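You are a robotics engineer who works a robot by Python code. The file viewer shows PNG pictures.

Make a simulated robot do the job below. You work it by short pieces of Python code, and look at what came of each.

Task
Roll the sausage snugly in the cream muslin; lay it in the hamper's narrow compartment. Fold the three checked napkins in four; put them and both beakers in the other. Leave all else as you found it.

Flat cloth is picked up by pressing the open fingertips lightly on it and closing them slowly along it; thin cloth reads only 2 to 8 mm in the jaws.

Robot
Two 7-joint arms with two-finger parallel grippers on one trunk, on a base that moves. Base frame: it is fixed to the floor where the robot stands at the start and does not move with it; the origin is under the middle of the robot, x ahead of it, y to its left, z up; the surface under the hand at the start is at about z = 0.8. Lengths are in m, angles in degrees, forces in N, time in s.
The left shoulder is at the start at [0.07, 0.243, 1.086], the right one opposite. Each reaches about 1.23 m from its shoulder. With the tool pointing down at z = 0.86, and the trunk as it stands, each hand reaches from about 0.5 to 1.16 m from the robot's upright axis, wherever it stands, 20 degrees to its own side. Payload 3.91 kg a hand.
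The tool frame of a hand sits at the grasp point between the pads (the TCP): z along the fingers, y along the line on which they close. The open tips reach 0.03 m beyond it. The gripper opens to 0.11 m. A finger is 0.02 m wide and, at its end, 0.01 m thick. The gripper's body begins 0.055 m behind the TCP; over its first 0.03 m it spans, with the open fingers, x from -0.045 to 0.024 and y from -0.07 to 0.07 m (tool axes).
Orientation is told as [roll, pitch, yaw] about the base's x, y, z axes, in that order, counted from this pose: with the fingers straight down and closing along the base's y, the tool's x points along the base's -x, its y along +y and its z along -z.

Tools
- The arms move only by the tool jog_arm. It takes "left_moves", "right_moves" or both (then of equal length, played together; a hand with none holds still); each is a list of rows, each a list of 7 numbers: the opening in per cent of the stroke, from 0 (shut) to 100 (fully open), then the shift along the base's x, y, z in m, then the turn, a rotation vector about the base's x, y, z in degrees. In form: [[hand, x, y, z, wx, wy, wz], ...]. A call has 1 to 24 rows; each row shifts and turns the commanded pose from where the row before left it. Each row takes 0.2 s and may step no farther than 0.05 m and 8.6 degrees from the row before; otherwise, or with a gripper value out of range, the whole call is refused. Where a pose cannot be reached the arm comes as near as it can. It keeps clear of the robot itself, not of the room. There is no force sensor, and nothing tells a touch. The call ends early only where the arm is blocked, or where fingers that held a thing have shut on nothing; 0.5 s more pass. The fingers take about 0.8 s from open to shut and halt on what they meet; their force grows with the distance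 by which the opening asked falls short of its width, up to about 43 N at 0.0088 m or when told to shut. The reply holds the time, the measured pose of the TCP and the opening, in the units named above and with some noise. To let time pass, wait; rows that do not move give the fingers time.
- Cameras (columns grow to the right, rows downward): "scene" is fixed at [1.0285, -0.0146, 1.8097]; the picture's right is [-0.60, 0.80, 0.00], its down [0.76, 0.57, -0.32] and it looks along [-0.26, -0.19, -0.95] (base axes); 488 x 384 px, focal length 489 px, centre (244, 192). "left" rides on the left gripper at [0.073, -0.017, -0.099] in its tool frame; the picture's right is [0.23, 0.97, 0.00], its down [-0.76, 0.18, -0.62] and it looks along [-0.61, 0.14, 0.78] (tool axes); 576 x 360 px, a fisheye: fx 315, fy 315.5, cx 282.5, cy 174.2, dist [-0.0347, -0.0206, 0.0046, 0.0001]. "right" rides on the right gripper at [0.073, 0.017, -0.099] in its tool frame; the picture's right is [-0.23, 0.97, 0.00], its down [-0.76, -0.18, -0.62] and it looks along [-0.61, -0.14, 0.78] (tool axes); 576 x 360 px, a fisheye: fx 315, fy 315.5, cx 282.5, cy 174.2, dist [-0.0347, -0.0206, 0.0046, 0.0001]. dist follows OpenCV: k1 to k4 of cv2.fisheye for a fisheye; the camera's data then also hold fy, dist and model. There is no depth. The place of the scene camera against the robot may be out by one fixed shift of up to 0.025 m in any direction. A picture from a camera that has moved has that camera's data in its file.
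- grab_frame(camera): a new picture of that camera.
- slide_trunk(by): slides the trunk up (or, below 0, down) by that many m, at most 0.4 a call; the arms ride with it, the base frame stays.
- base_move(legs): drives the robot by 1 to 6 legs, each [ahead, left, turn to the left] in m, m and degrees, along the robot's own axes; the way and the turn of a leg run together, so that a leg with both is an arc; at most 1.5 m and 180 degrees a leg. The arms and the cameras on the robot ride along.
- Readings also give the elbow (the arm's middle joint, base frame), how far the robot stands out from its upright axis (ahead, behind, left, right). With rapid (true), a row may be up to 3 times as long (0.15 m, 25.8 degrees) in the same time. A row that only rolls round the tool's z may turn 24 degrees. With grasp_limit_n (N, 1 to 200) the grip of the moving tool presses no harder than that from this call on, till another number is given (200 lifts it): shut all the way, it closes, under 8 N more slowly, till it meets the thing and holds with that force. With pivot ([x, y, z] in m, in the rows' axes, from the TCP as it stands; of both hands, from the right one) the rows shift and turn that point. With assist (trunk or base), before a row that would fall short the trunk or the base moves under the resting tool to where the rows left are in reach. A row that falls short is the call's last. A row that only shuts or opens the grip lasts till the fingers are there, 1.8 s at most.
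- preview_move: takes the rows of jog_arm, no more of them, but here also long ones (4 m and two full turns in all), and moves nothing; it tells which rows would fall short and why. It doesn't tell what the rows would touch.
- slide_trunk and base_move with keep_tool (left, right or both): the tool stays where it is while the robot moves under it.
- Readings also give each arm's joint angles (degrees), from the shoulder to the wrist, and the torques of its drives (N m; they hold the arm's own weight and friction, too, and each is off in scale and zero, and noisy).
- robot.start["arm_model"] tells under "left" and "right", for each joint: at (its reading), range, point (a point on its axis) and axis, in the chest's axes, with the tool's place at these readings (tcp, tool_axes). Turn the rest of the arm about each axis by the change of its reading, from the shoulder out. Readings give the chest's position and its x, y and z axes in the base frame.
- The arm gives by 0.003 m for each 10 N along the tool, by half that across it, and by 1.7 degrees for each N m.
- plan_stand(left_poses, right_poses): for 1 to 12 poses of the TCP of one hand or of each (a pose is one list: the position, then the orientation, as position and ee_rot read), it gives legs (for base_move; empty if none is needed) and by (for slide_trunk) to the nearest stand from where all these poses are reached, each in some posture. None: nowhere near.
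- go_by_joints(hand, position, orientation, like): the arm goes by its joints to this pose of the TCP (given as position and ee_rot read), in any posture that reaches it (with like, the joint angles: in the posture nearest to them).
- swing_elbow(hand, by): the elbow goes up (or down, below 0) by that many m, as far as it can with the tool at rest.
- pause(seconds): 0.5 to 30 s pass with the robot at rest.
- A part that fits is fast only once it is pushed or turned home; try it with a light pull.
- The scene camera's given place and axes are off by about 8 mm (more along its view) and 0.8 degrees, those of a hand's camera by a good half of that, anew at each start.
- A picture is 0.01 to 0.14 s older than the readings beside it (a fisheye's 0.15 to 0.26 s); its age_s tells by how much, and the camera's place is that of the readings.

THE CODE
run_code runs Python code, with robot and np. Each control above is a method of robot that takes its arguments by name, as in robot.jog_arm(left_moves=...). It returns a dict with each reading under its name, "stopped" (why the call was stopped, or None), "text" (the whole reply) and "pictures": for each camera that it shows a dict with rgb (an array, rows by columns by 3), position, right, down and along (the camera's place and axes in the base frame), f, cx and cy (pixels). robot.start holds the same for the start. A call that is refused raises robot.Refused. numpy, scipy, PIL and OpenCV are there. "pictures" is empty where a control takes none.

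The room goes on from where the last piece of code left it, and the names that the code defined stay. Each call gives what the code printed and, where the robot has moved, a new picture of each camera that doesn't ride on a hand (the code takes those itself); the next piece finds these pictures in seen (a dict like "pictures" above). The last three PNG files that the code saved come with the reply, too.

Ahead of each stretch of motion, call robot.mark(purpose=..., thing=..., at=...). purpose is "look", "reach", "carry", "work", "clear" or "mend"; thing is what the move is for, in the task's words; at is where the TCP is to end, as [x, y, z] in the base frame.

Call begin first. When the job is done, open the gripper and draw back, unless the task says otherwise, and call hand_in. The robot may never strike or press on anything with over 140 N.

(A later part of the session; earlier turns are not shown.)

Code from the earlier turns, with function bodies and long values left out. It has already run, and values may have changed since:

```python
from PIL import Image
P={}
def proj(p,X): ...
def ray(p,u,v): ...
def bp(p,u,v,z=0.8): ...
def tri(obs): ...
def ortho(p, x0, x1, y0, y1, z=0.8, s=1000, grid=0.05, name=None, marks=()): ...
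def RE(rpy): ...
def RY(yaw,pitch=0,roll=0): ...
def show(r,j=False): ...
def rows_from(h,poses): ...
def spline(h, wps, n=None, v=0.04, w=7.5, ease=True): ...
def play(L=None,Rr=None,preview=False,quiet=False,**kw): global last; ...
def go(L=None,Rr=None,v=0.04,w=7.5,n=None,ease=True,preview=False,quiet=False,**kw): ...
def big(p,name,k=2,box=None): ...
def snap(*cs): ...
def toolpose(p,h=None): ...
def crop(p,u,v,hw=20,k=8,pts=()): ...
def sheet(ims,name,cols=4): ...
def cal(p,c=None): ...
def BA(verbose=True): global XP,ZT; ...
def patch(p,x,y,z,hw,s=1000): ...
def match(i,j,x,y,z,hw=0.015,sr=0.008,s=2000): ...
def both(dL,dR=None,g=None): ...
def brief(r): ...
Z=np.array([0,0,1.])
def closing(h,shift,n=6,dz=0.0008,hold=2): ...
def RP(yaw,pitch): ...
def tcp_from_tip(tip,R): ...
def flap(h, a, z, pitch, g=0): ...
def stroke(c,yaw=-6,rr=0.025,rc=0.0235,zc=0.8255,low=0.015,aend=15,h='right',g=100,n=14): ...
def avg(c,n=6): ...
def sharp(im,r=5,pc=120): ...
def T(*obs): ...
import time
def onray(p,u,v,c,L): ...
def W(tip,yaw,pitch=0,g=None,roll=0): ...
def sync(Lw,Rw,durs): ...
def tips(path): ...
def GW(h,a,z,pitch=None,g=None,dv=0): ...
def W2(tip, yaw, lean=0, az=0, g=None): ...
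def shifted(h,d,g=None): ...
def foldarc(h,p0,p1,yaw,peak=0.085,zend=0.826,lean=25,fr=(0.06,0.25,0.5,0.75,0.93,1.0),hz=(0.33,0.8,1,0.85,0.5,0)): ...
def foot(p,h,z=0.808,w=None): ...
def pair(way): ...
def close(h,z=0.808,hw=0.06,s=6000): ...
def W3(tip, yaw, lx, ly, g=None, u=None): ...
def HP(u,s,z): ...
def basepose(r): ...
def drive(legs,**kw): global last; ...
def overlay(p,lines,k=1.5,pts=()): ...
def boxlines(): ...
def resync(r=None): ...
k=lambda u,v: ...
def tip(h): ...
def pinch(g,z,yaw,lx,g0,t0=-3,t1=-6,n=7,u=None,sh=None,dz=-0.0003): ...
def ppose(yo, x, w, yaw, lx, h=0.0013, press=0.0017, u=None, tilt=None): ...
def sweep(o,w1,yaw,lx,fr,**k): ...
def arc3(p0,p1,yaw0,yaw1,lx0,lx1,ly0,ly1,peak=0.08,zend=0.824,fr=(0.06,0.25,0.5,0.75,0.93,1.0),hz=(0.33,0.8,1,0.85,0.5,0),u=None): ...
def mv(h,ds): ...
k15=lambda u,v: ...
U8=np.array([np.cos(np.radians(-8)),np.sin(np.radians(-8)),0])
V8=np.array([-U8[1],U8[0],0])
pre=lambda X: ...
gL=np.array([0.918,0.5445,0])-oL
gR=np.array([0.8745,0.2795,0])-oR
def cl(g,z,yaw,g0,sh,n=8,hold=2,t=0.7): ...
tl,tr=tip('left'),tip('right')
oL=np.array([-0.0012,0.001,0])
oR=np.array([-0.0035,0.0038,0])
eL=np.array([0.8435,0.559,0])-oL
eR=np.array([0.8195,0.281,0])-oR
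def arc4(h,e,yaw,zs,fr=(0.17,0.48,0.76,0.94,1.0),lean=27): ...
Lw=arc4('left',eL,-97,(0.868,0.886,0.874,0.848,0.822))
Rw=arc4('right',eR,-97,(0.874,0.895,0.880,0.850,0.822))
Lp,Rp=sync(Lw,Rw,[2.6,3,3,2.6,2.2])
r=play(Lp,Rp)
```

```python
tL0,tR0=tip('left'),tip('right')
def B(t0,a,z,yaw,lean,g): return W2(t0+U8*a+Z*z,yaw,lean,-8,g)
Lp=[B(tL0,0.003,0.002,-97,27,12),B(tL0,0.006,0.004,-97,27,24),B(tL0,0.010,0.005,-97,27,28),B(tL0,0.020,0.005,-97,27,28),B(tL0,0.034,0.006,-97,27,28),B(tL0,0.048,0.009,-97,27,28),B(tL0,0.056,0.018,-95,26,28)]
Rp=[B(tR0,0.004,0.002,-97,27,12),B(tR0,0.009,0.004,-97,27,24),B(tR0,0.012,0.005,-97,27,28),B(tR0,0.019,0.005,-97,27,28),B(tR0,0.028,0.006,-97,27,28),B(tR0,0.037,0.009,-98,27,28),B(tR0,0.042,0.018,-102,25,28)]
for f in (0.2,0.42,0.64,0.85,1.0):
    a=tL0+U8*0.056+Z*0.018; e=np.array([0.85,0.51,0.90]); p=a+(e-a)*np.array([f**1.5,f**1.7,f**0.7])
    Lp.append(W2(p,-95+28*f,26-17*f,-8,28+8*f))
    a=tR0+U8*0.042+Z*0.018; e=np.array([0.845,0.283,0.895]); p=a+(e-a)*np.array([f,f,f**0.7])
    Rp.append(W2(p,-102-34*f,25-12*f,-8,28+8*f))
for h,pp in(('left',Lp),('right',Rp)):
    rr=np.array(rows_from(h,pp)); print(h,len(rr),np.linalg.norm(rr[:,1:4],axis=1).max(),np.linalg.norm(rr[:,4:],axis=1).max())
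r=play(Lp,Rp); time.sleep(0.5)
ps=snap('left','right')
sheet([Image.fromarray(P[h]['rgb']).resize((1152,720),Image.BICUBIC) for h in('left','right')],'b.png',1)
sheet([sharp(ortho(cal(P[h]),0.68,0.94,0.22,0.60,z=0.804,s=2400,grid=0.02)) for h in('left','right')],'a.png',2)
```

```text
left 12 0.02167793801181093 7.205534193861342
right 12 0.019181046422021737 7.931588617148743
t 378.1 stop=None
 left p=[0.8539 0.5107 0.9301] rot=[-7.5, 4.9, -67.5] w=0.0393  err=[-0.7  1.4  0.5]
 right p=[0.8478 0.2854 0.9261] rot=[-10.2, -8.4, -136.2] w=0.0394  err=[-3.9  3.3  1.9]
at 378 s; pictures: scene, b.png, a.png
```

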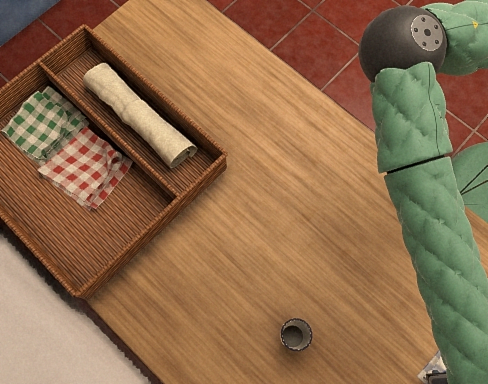

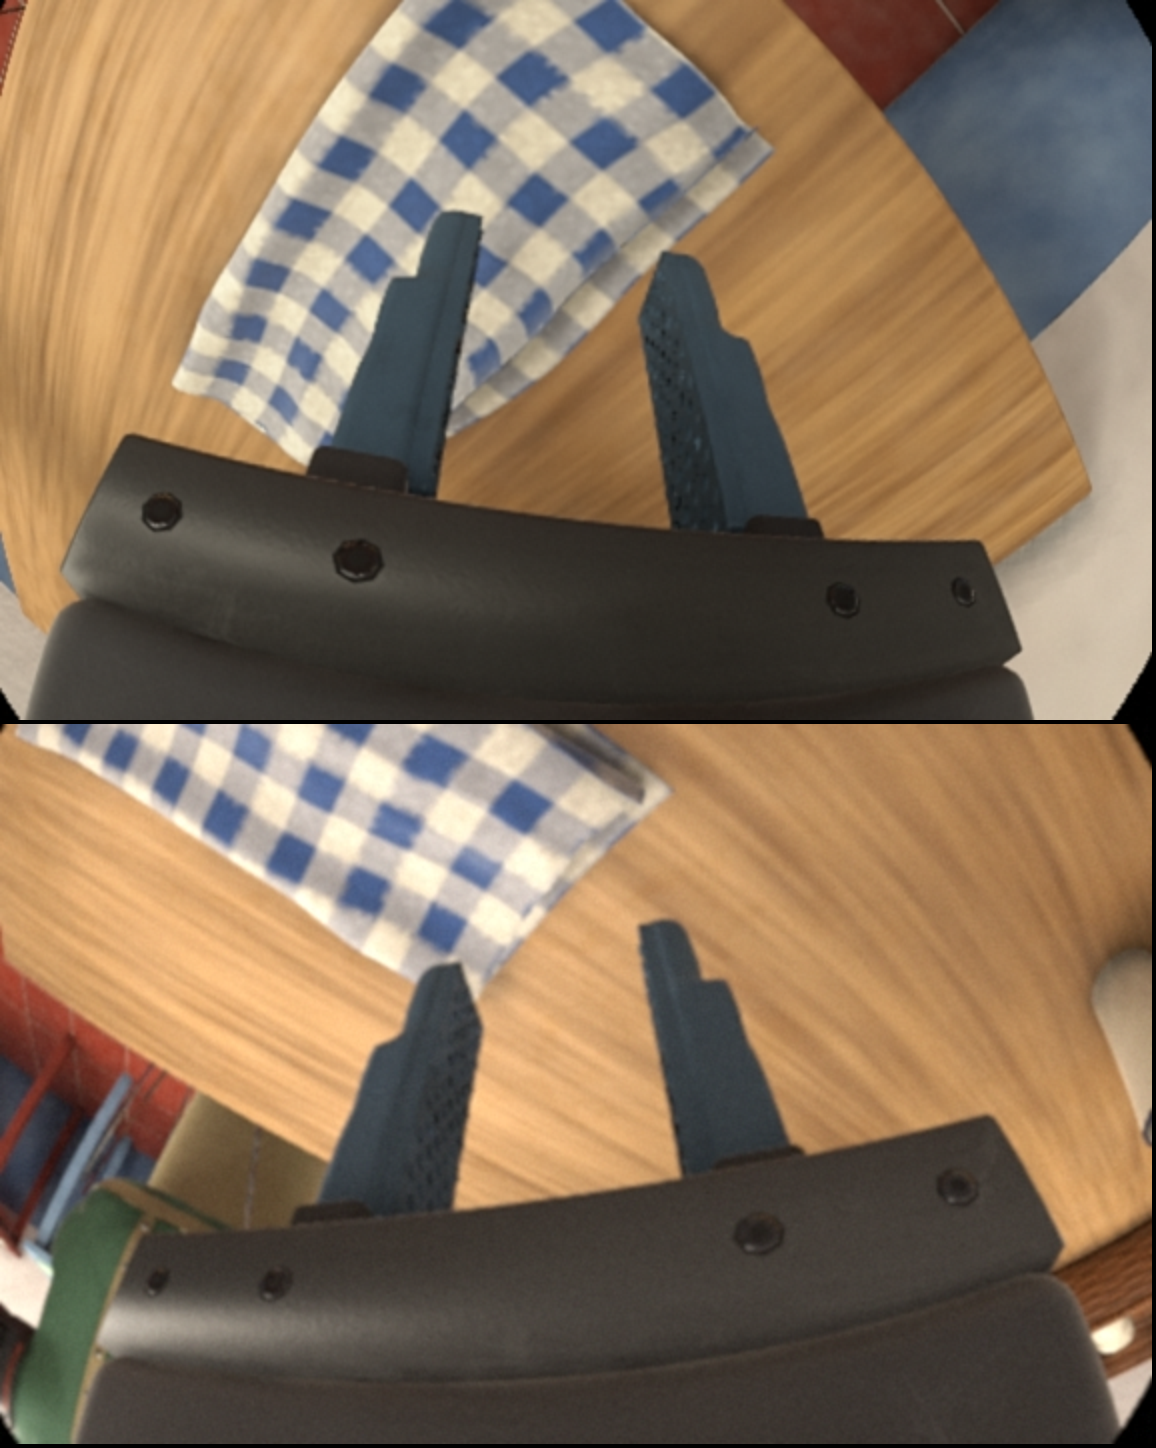

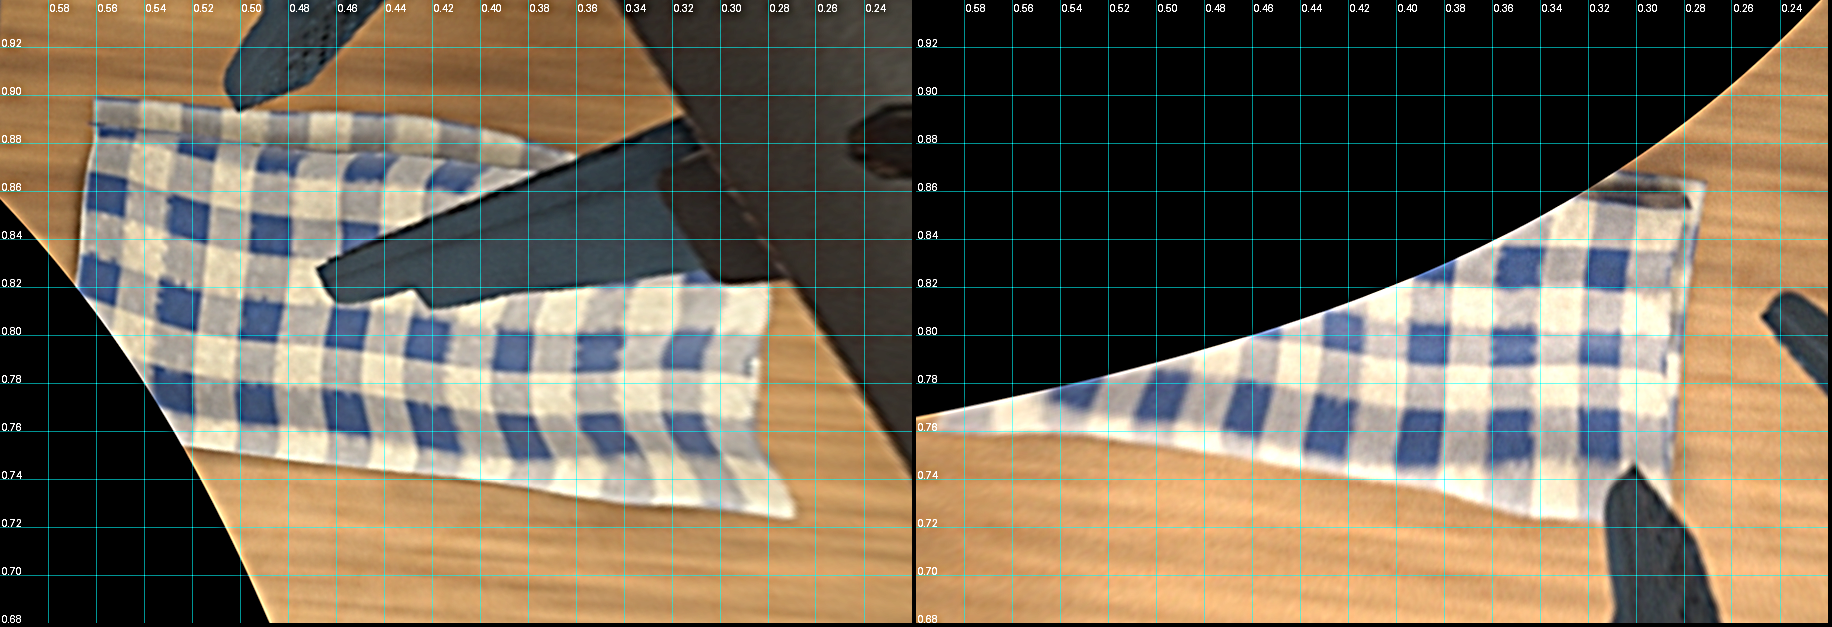

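```python
robot.mark(purpose='reach',thing='blue checked napkin (right end, for the second fold)',at=[0.73,0.305,0.83])
oL=np.array([-0.001,0.001,0]); oR=np.array([-0.004,0.0035,0])
gL=np.array([0.733,0.307,0])-oL; gR=np.array([0.8525,0.2925,0])-oR
Lw=[W3([0.79,0.44,0.895],-42,0,0,38,u=U8),W3([0.742,0.345,0.875],-15,-4,-1,40,u=U8),W3(gL+Z*0.842,-8,-4,-1.5,40,u=U8)]
Rw=[W3([0.855,0.286,0.885],-162,9,0,42,u=U8),W3(gR+Z*0.865,-186,4,-0.5,46,u=U8),W3(gR+Z*0.842,-188,3,-0.7,46,u=U8)]
Lp,Rp=sync(Lw,Rw,[3.8,3.8,2.2])
for h,pp in(('left',Lp),('right',Rp)):
    rr=np.array(rows_from(h,pp)); print(h,len(rr),np.linalg.norm(rr[:,1:4],axis=1).max(),np.linalg.norm(rr[:,4:],axis=1).max())
r=play(Lp,Rp,preview=True)
if r['text'].startswith('every'):
    r=play(Lp,Rp); show(r,True); time.sleep(0.4)
    sheet([close('left',0.804),close('right',0.803)],'c.png',2)
    sheet([Image.fromarray(P[h]['rgb']).resize((864,540),Image.BICUBIC) for h in('left','right')],'b.png',1)
```

```text
left 11 0.03119266712828723 7.213825362841296
right 11 0.009141189314186858 6.956718540518495
every row is in reach
t 380.8 stop=None
 left p=[0.7307 0.3063 0.8723] rot=[1.9, -3.9, -8.5] w=0.0423  err=[-1.1  0.8  0.4]
 right p=[0.8541 0.2918 0.8735] rot=[-0.6, -3.1, 171.2] w=0.0503  err=[-3.9  3.4  1.5]
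t 380.8 stop=None
 left p=[0.7307 0.3063 0.8723] rot=[1.9, -3.9, -8.5] w=0.0423  err=[-1.1  0.8  0.4]
   q=[98.9, 16.9, -101.7, 106.3, 90.9, -80.0, 80.5] tq=[51.25, -1.61, 33.81, -3.97, -0.31, 0.27, 0.6] el=[0.6511, 0.793, 1.162]
 right p=[0.8541 0.2918 0.8735] rot=[-0.6, -3.1, 171.2] w=0.0503  err=[-3.9  3.4  1.5]
   q=[113.6, 32.6, -124.4, 99.2, -69.6, 67.5, 64.7] tq=[44.94, -4.46, 16.69, -5.14, 0.06, 0.33, -0.21] el=[0.569, -0.08, 1.257]
at 381 s; pictures: scene, c.png, b.png
```

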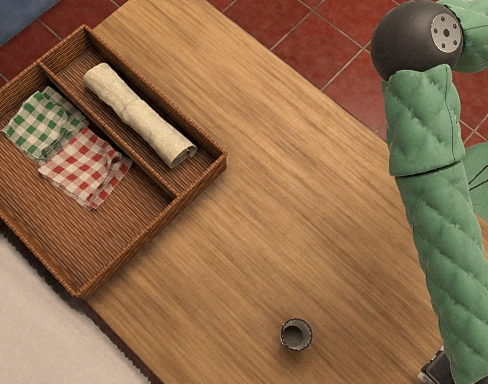

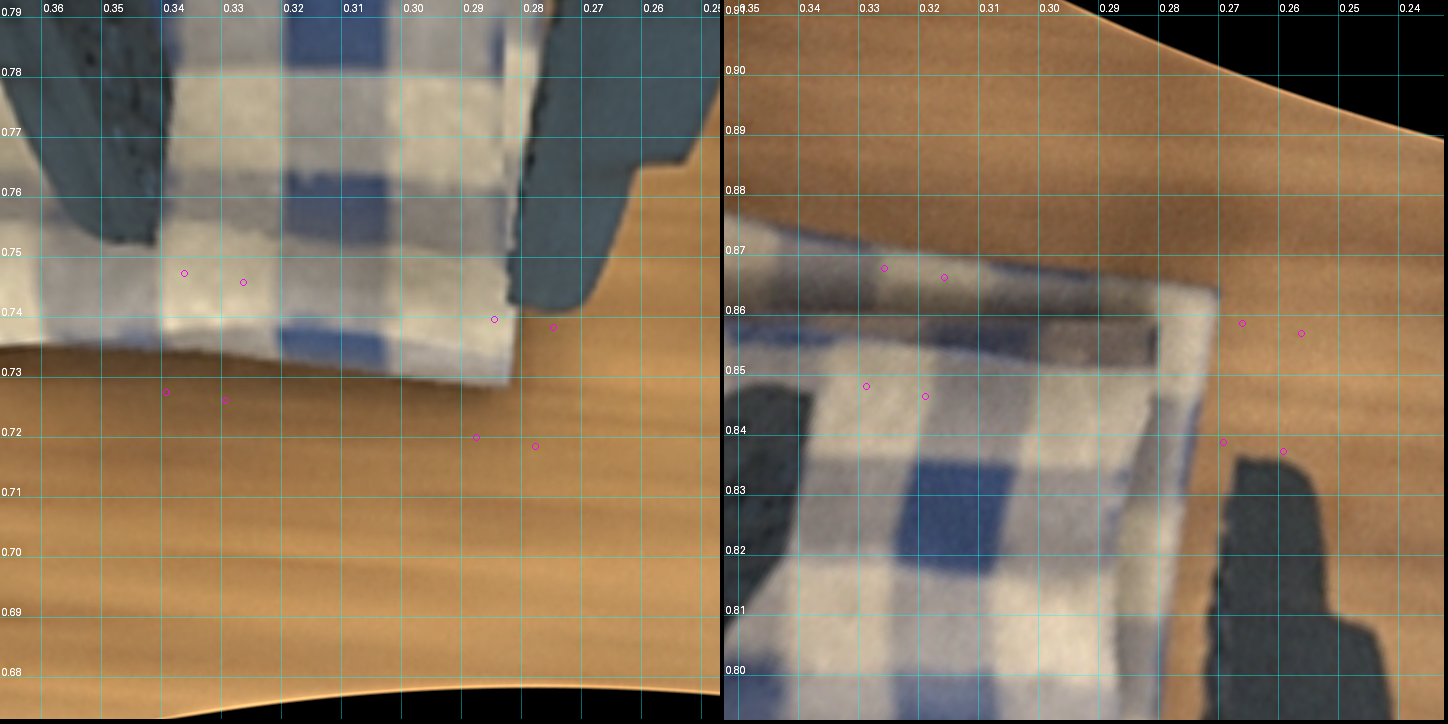

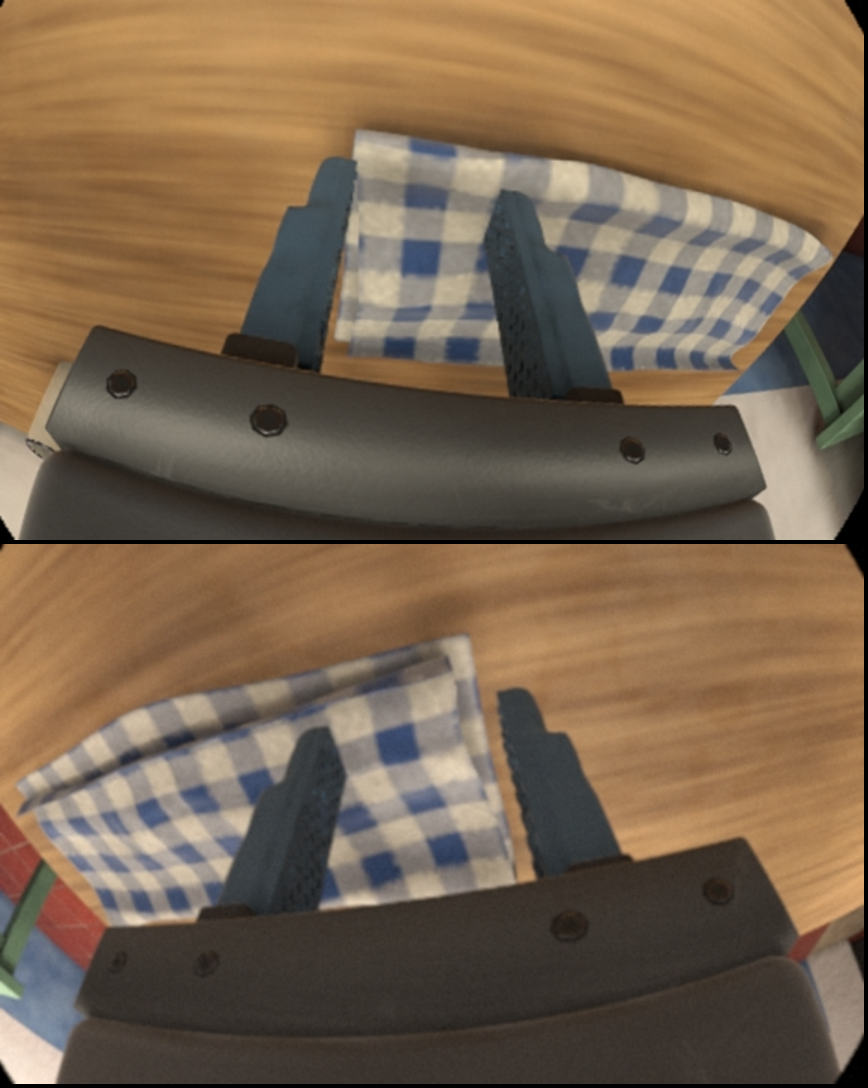

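```python
gL=gL+np.array([0.0,-0.008,0]); gR=gR+np.array([0.001,-0.0005,0])
Lp,Rp=sync([W3(gL+Z*0.825,-8,-3,-1.3,43,u=U8),W3(gL+Z*0.7988,-8,-3,-1.3,43,u=U8)],[W3(gR+Z*0.822,-188,3,-0.8,46,u=U8),W3(gR+Z*0.797,-188,3,-0.8,46,u=U8)],[1.3,2.5])
r=play(Lp,Rp); brief(r); time.sleep(0.4)
sheet([close('left',0.802),close('right',0.802)],'c.png',2)
```

```text
t 382.1 stop=None
 left p=[0.7306 0.2985 0.8312] rot=[1.6, -2.9, -8.5] w=0.0471  err=[-1.8  1.   2.4]
 right p=[0.8544 0.2909 0.8312] rot=[-1.0, -3.0, 171.3] w=0.0503  err=[-4.6  3.   4.2]
l z=0.8312 e=[-1.8  1.   2.4] tq=[47.95, -2.73, 31.81, -4.43] w=0.0471 | r z=0.8312 e=[-4.6  3.   4.2] tq=[40.25, -4.93, 14.99, -4.54] w=0.0503
at 382 s; pictures: scene, c.png
```

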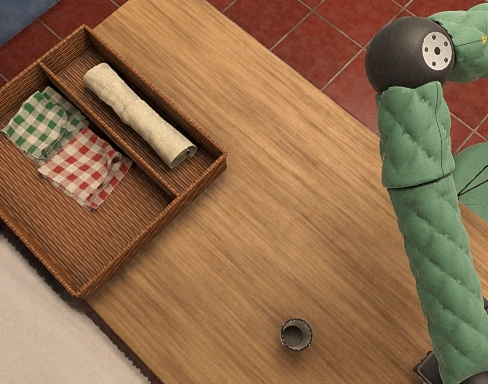

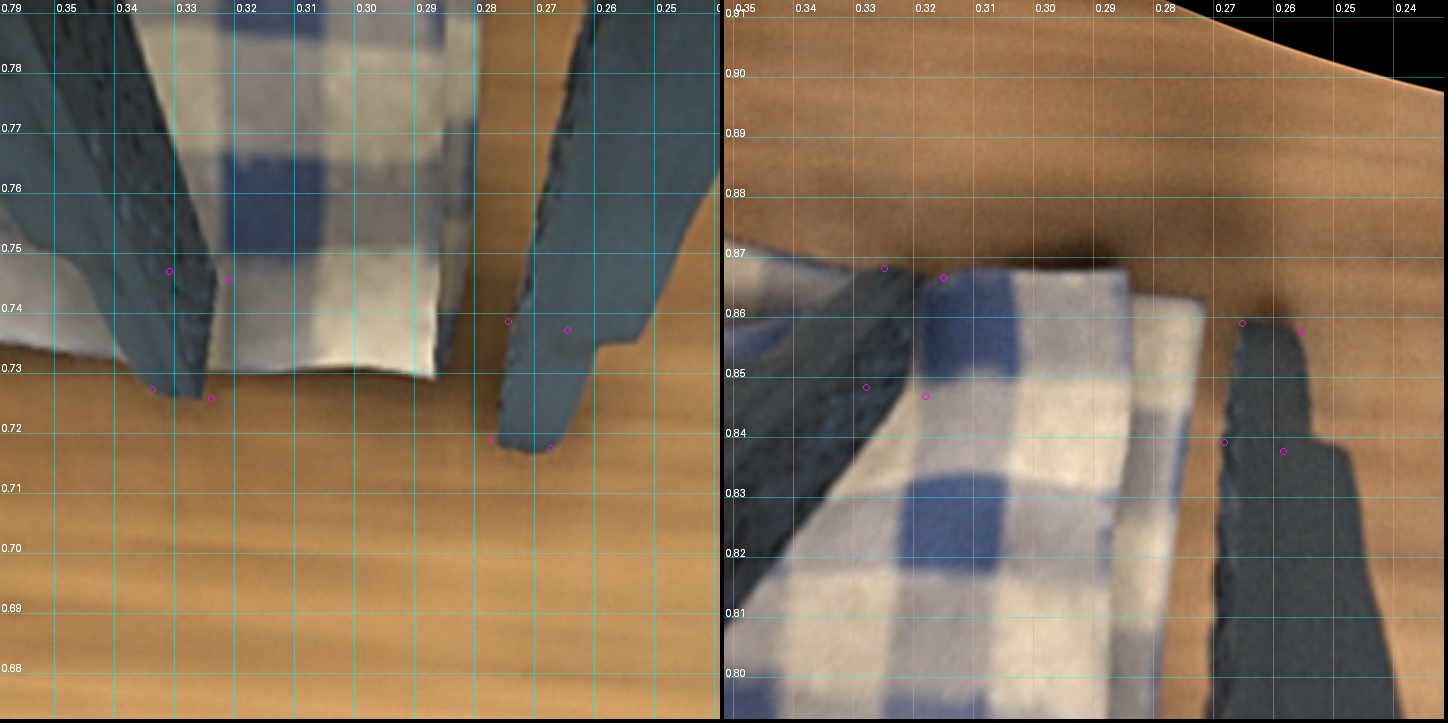

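```python
def sw(g,z,yaw,lx,g0,t0,h,n=8):
    w0=g0*0.0011; out=[]
    d0=(w0/2+0.01)*np.sin(np.radians(t0))
    for k in range(1,n+1):
        w=w0*(1-k/n); th=min(np.degrees(np.arcsin(h/(w+0.01))),2.5)
        d=(w/2+0.01)*np.sin(np.radians(th))
        out.append(W3(g+V8*min((w0-w)/2,(w0-0.003)/2)+Z*(z+d-d0),yaw,lx,-th,w/0.0011,u=U8))
    return out+[out[-1]]*2
Lp=sw(gL,0.7988,-8,-3,43,1.3,0.0011); Rp=sw(gR,0.797,-188,3,46,0.8,0.0007)
r=play(Lp,Rp); brief(r); time.sleep(0.4)
sheet([close('left',0.802),close('right',0.802)],'c.png',2)
sheet([sharp(Image.fromarray(p['rgb']).crop(b).resize((1400,760),Image.BICUBIC),4,80) for p,b in((P['left'],(226,50,576,240)),(P['right'],(0,70,350,260)))],'b.png',1)
print(tip('left'),tip('right'))
```

```text
t 384.2 stop=None
 left p=[0.7336 0.3192 0.8308] rot=[2.6, -2.9, -8.4] w=0.0061  err=[-1.7  0.3  2.4]
 right p=[0.8583 0.3134 0.8316] rot=[-2.7, -3.0, 171.5] w=0.0024  err=[-3.9  2.8  4.7]
l z=0.8308 e=[-1.7  0.3  2.4] tq=[46.84, -2.35, 28.85, -3.67] w=0.0061 | r z=0.8316 e=[-3.9  2.8  4.7] tq=[40.24, -3.9, 14.55, -4.34] w=0.0024
[0.7371 0.3199 0.7985] [0.8608 0.3121 0.7969]
at 384 s; pictures: scene, c.png, b.png
```

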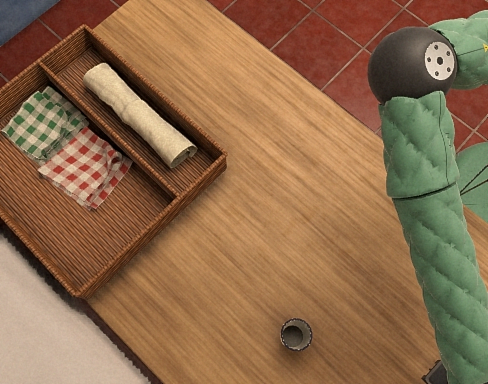

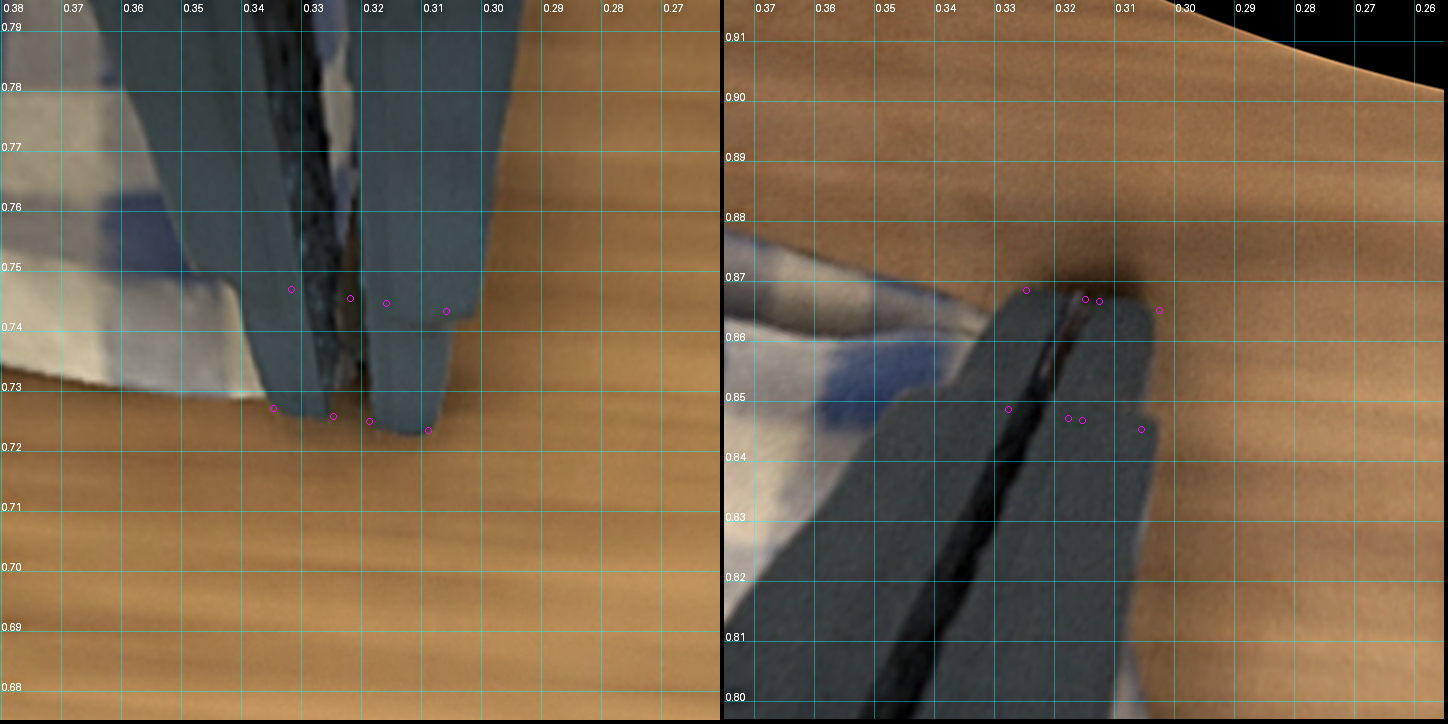

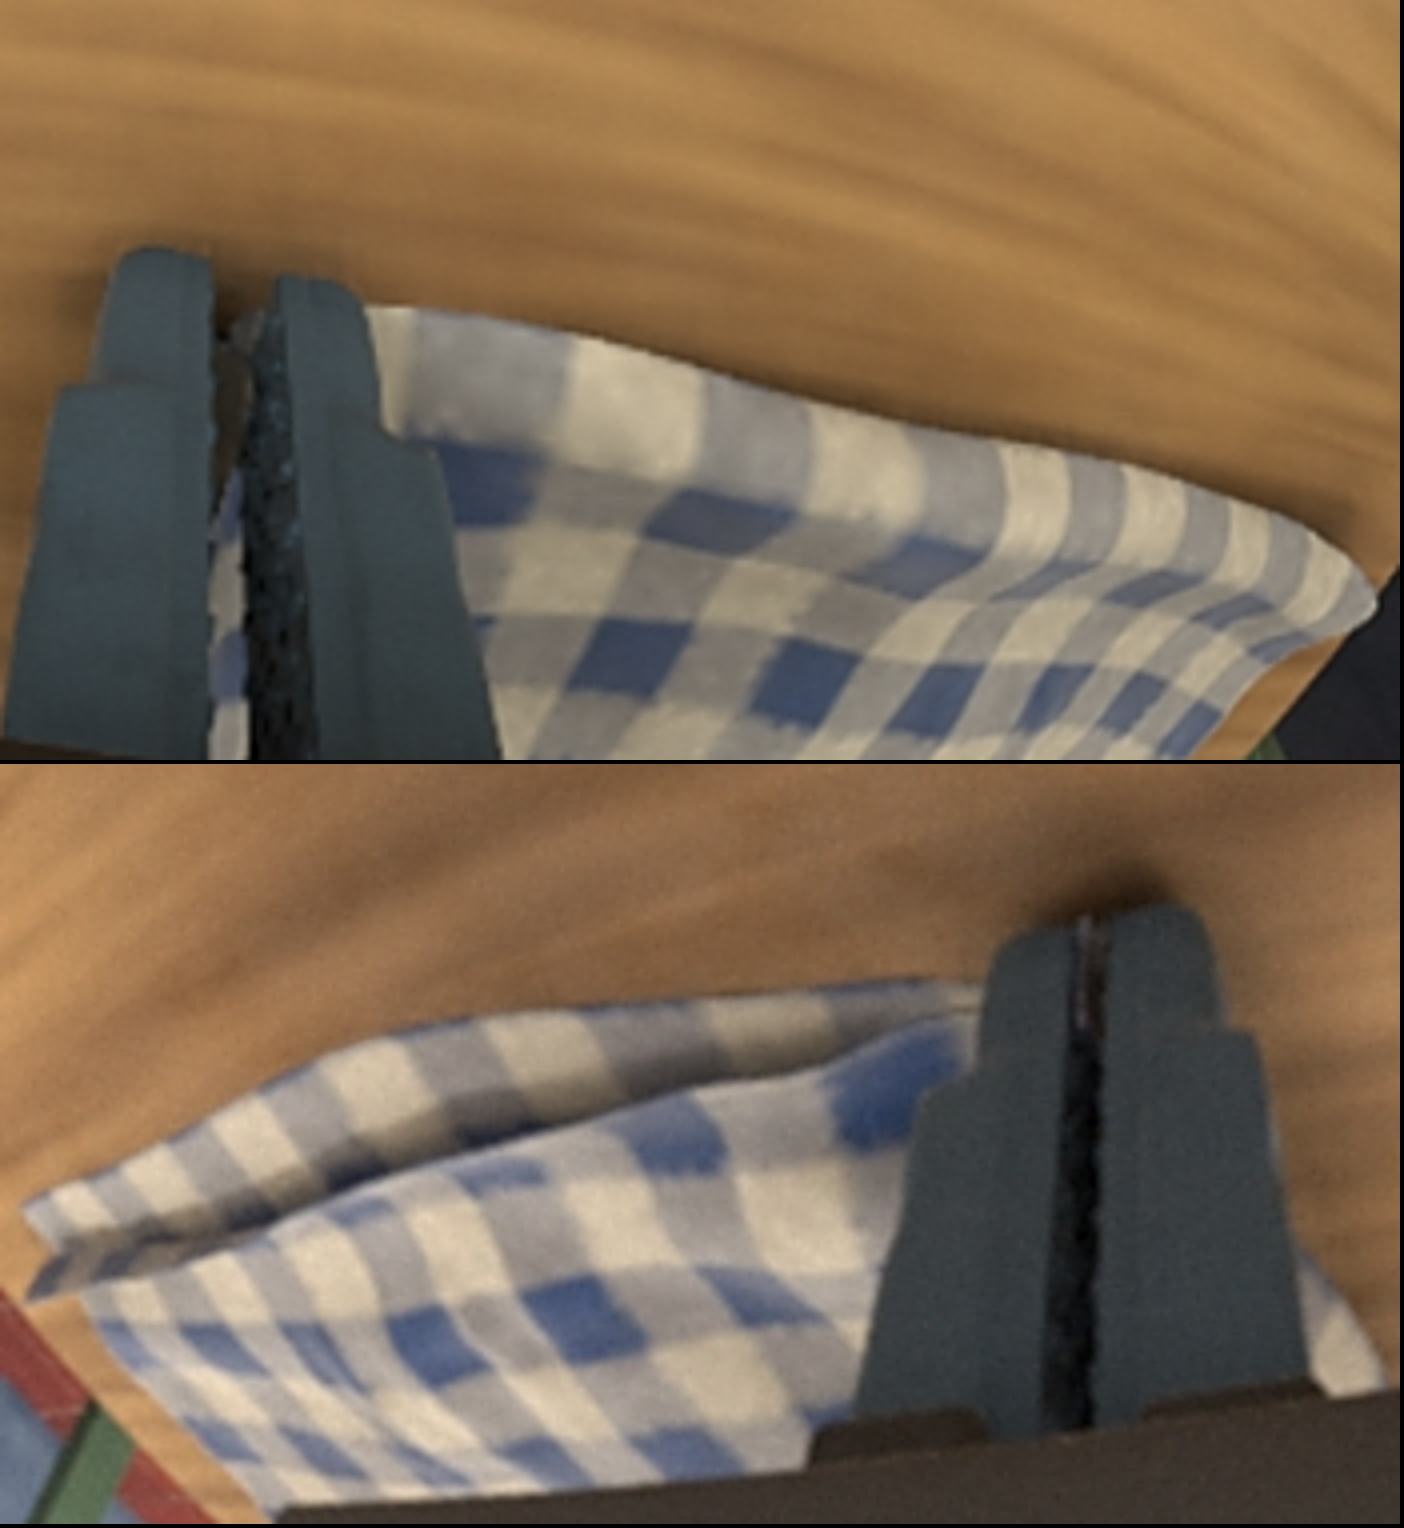

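```python
robot.mark(purpose='work',thing='blue checked napkin (second fold)',at=[0.886,0.53,0.852])
eL=np.array([0.761,0.535,0])-oL; eR=np.array([0.882,0.518,0])-oR
Lw=arc3(tip('left'),eL,-8,-6,-3,-5,-2.5,27,u=U8); Rw=arc3(tip('right'),eR,-188,-189,3,4,-2.5,27,u=U8)
Lp,Rp=sync(Lw,Rw,[2,2.5,2.5,2.5,2.5,2.2])
r=play(Lp,Rp,preview=True)
if r['text'].startswith('every'):
    r=play(Lp,Rp); brief(r); time.sleep(0.5)
    ps=snap('scene','left','right')
    sheet([Image.fromarray(P[h]['rgb']).resize((1152,720),Image.BICUBIC) for h in('left','right')],'b.png',1)
    sheet([sharp(ortho(cal(P[h]),0.70,0.94,0.36,0.60,z=0.804,s=3400,grid=0.02)) for h in('left','right')],'a.png',2)
```

```text
every row is in reach
t 388.3 stop=None
 left p=[0.76   0.5488 0.8517] rot=[-26.8, -3.7, -4.0] w=0.0026  err=[-1.3  1.   1.1]
 right p=[0.8859 0.5313 0.8528] rot=[26.9, -2.8, 168.8] w=0.0024  err=[-4.1  3.6  2.1]
l z=0.8517 e=[-1.3  1.   1.1] tq=[41.98, -2.46, 32.83, -1.36] w=0.0026 | r z=0.8528 e=[-4.1  3.6  2.1] tq=[50.03, 4.8, 13.13, -8.97] w=0.0024
at 388 s; pictures: scene, b.png, a.png
```

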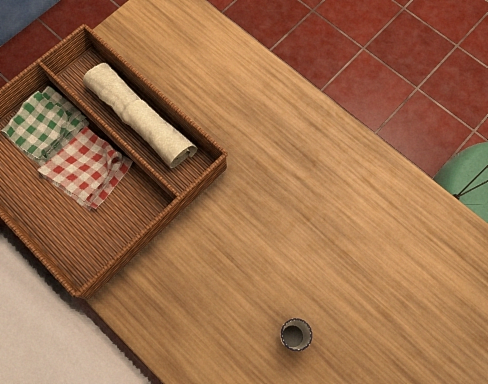

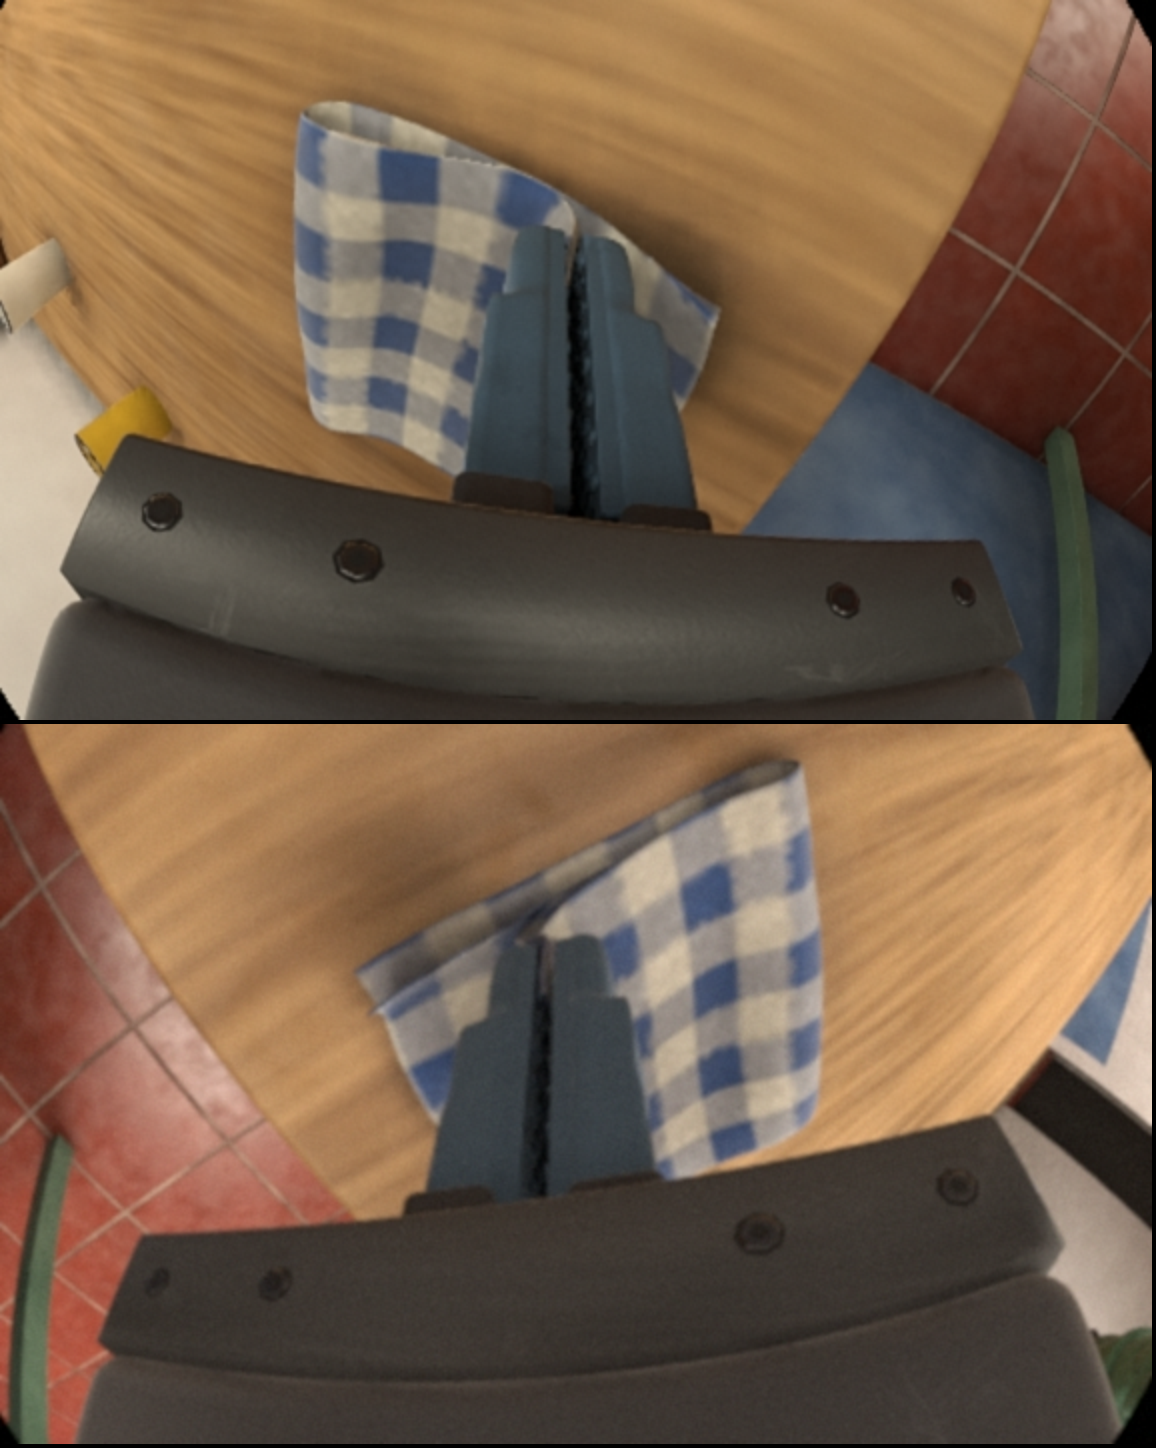

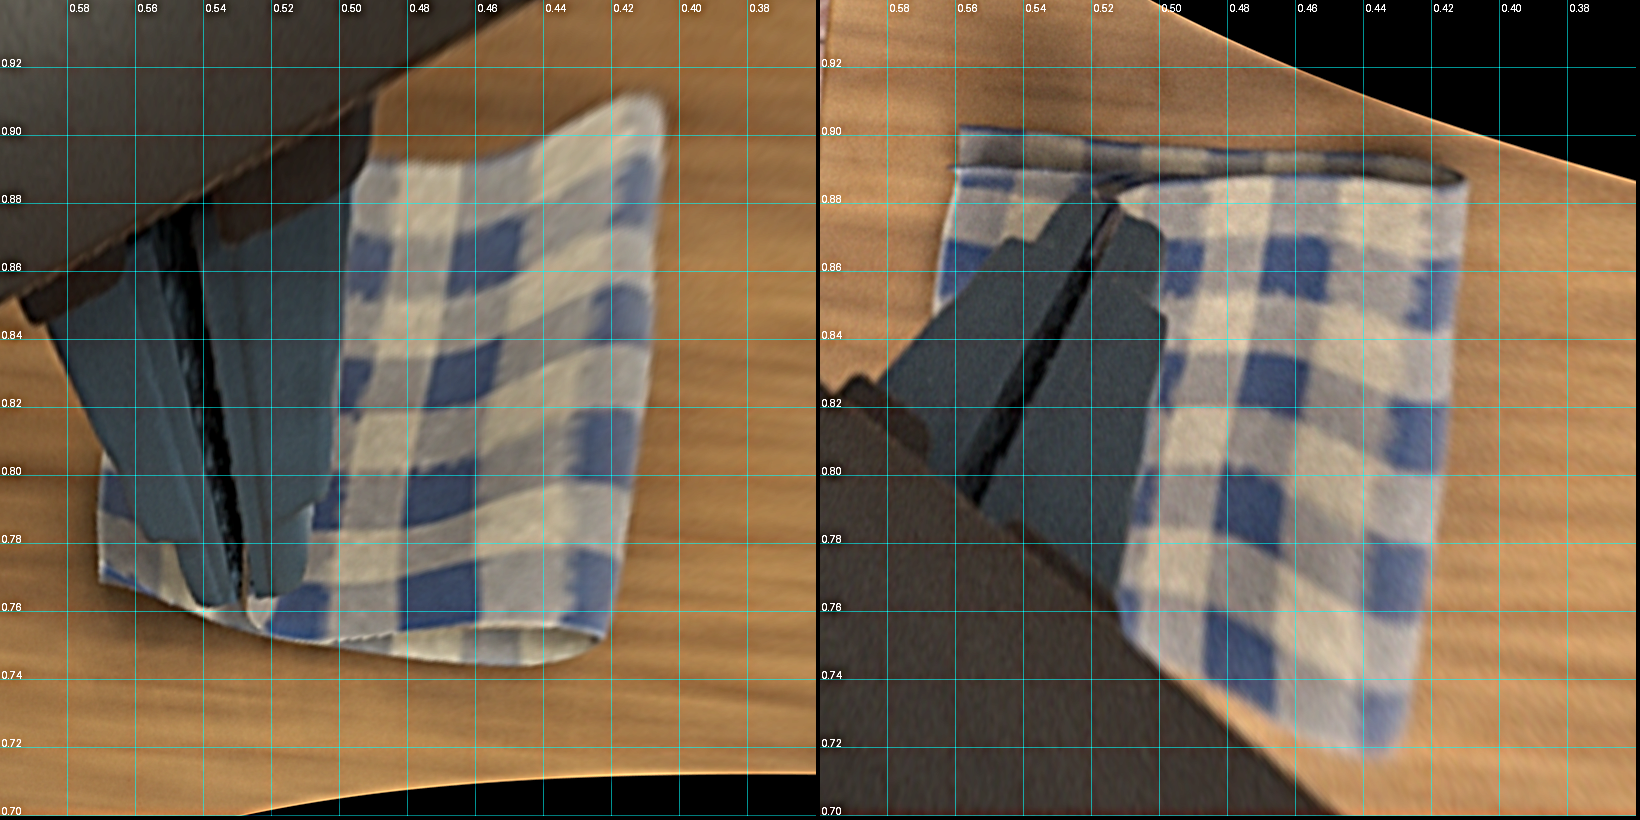

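```python
def mv8(h,ds): return [shifted(h,V8*a+Z*z,g) for a,z,g in ds]
seq=[(0.004,0.001,12),(0.009,0.002,24),(0.013,0.003,28),(0.022,0.003,28),(0.034,0.003,28),(0.047,0.004,28),(0.058,0.009,28),(0.061,0.025,28),(0.054,0.048,30)]
Lp=mv8('left',seq); Rp=mv8('right',seq)
r=play(Lp,Rp); brief(r); time.sleep(0.8)
ps=snap('left','right')
sheet([Image.fromarray(P[h]['rgb']).resize((1152,720),Image.BICUBIC) for h in('left','right')],'b.png',1)
sheet([sharp(ortho(cal(P[h]),0.70,0.94,0.38,0.62,z=0.808,s=3400,grid=0.02)) for h in('left','right')],'a.png',2)
```

```text
t 390.9 stop=None
 left p=[0.7677 0.6034 0.8992] rot=[-27.0, -3.6, -4.0] w=0.0337  err=[-1.1  2.1  0.6]
 right p=[0.8934 0.5857 0.9001] rot=[27.1, -3.0, 168.8] w=0.0340  err=[-4.1  4.6  1.4]
l z=0.8992 e=[-1.1  2.1  0.6] tq=[40.12, -2.88, 32.44, -2.62] w=0.0337 | r z=0.9001 e=[-4.1  4.6  1.4] tq=[50.2, 6.98, 12.76, -8.75] w=0.0340
at 391 s; pictures: scene, b.png, a.png
```

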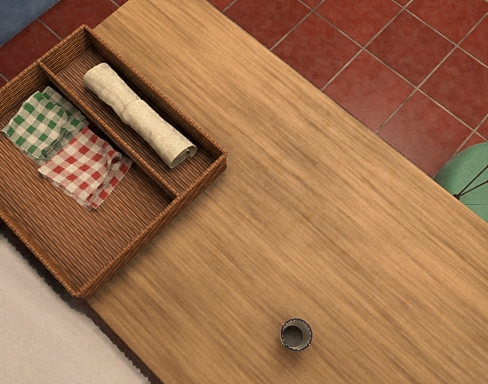

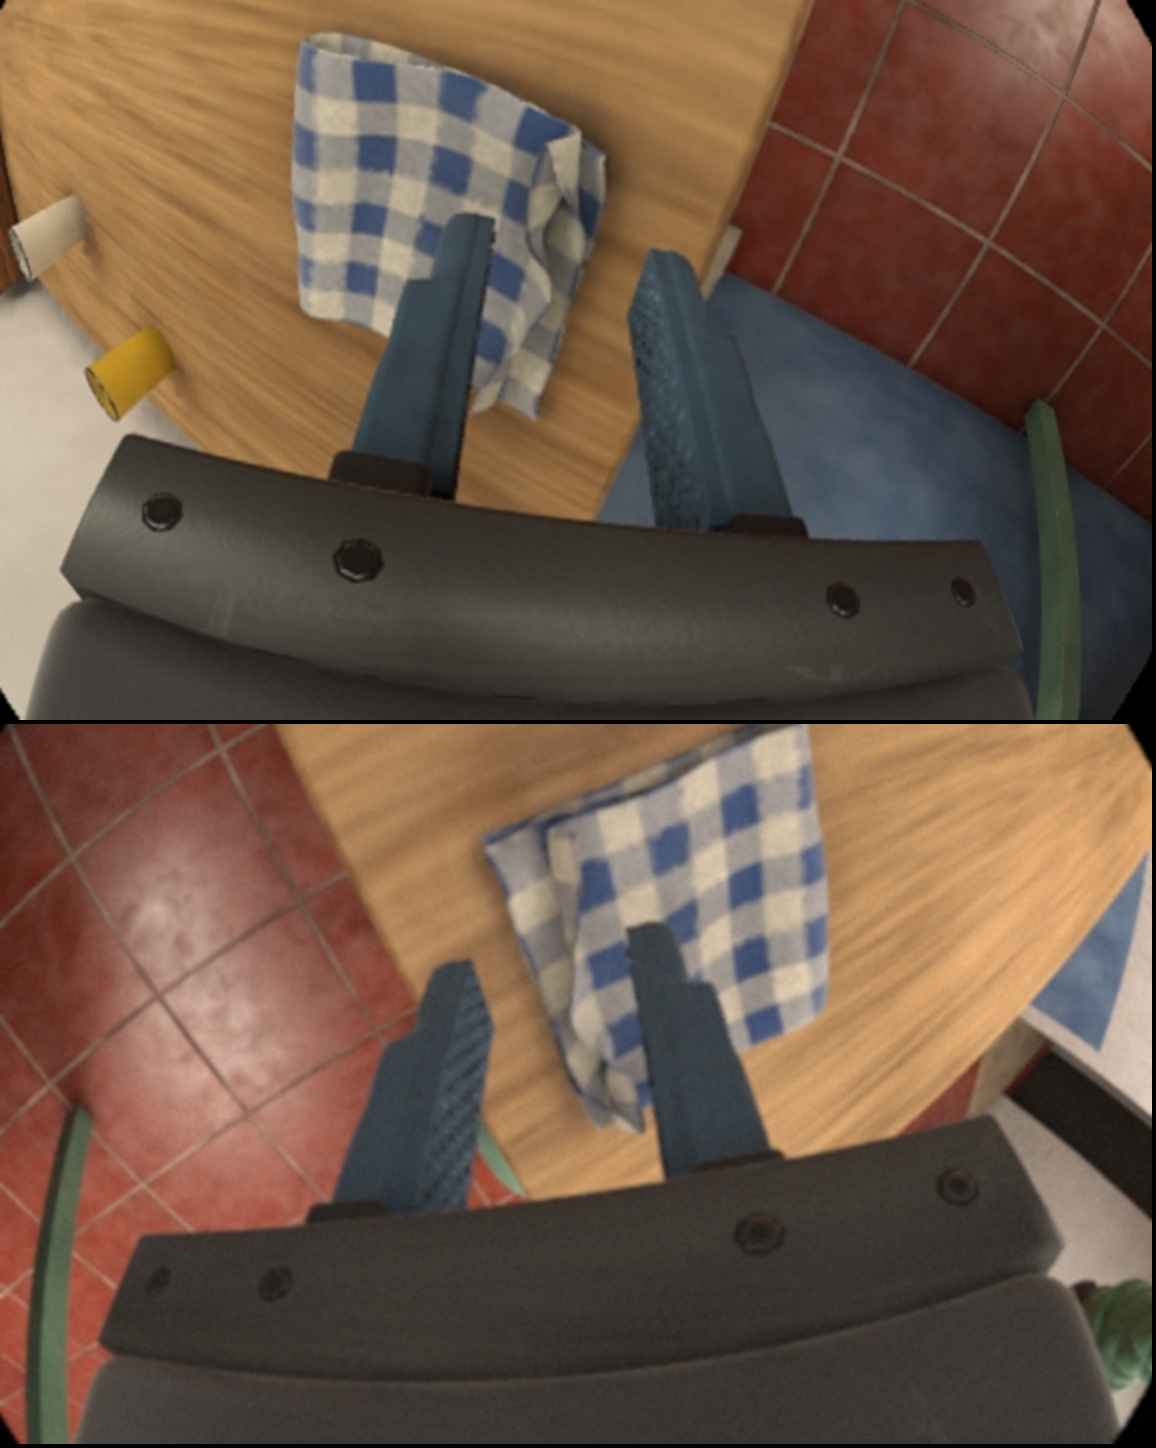

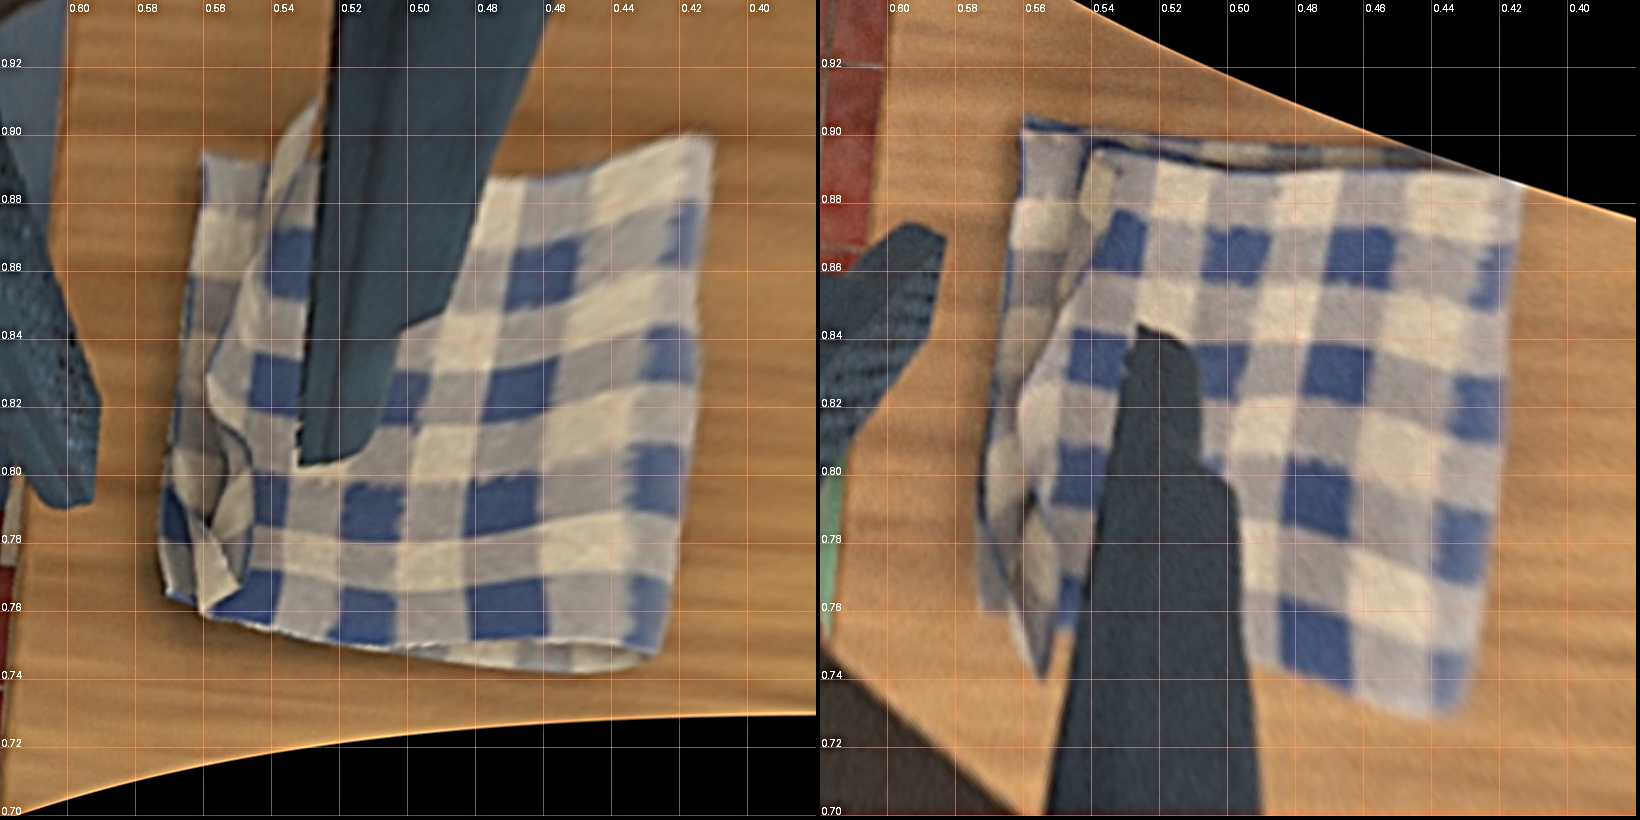

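```python
U7=np.array([np.cos(np.radians(-7)),np.sin(np.radians(-7)),0]); V7=np.array([-U7[1],U7[0],0])
gL=np.array([0.769,0.445,0])-oL; gR=np.array([0.872,0.432,0])-oR
robot.mark(purpose='reach',thing='folded blue checked napkin',at=[0.764,0.444,0.832])
Lw=[W3([0.769,0.52,0.882],-6,-8,12,33,u=U7),W3(gL+Z*0.852,-7,-9,-2,36,u=U7)]
Rw=[W3([0.882,0.503,0.882],-188,6,12,33,u=U7),W3(gR+Z*0.852,-187,7,-2,36,u=U7)]
Lp,Rp=sync(Lw,Rw,[2.8,2.8])
r=play(Lp,Rp); time.sleep(0.4)
sheet([close('left',0.810),close('right',0.810)],'c.png',2)
sheet([Image.fromarray(P[h]['rgb']).resize((864,540),Image.BICUBIC) for h in('left','right')],'b.png',1)
```

```text
t 393.8 stop=None
 left p=[0.7637 0.4452 0.8821] rot=[2.1, -9.0, -7.4] w=0.0396  err=[-1.5  1.7  0.5]
 right p=[0.8759 0.4309 0.8837] rot=[-1.9, -7.0, 172.4] w=0.0399  err=[-3.6  3.9  1.9]
at 394 s; pictures: scene, c.png, b.png
```

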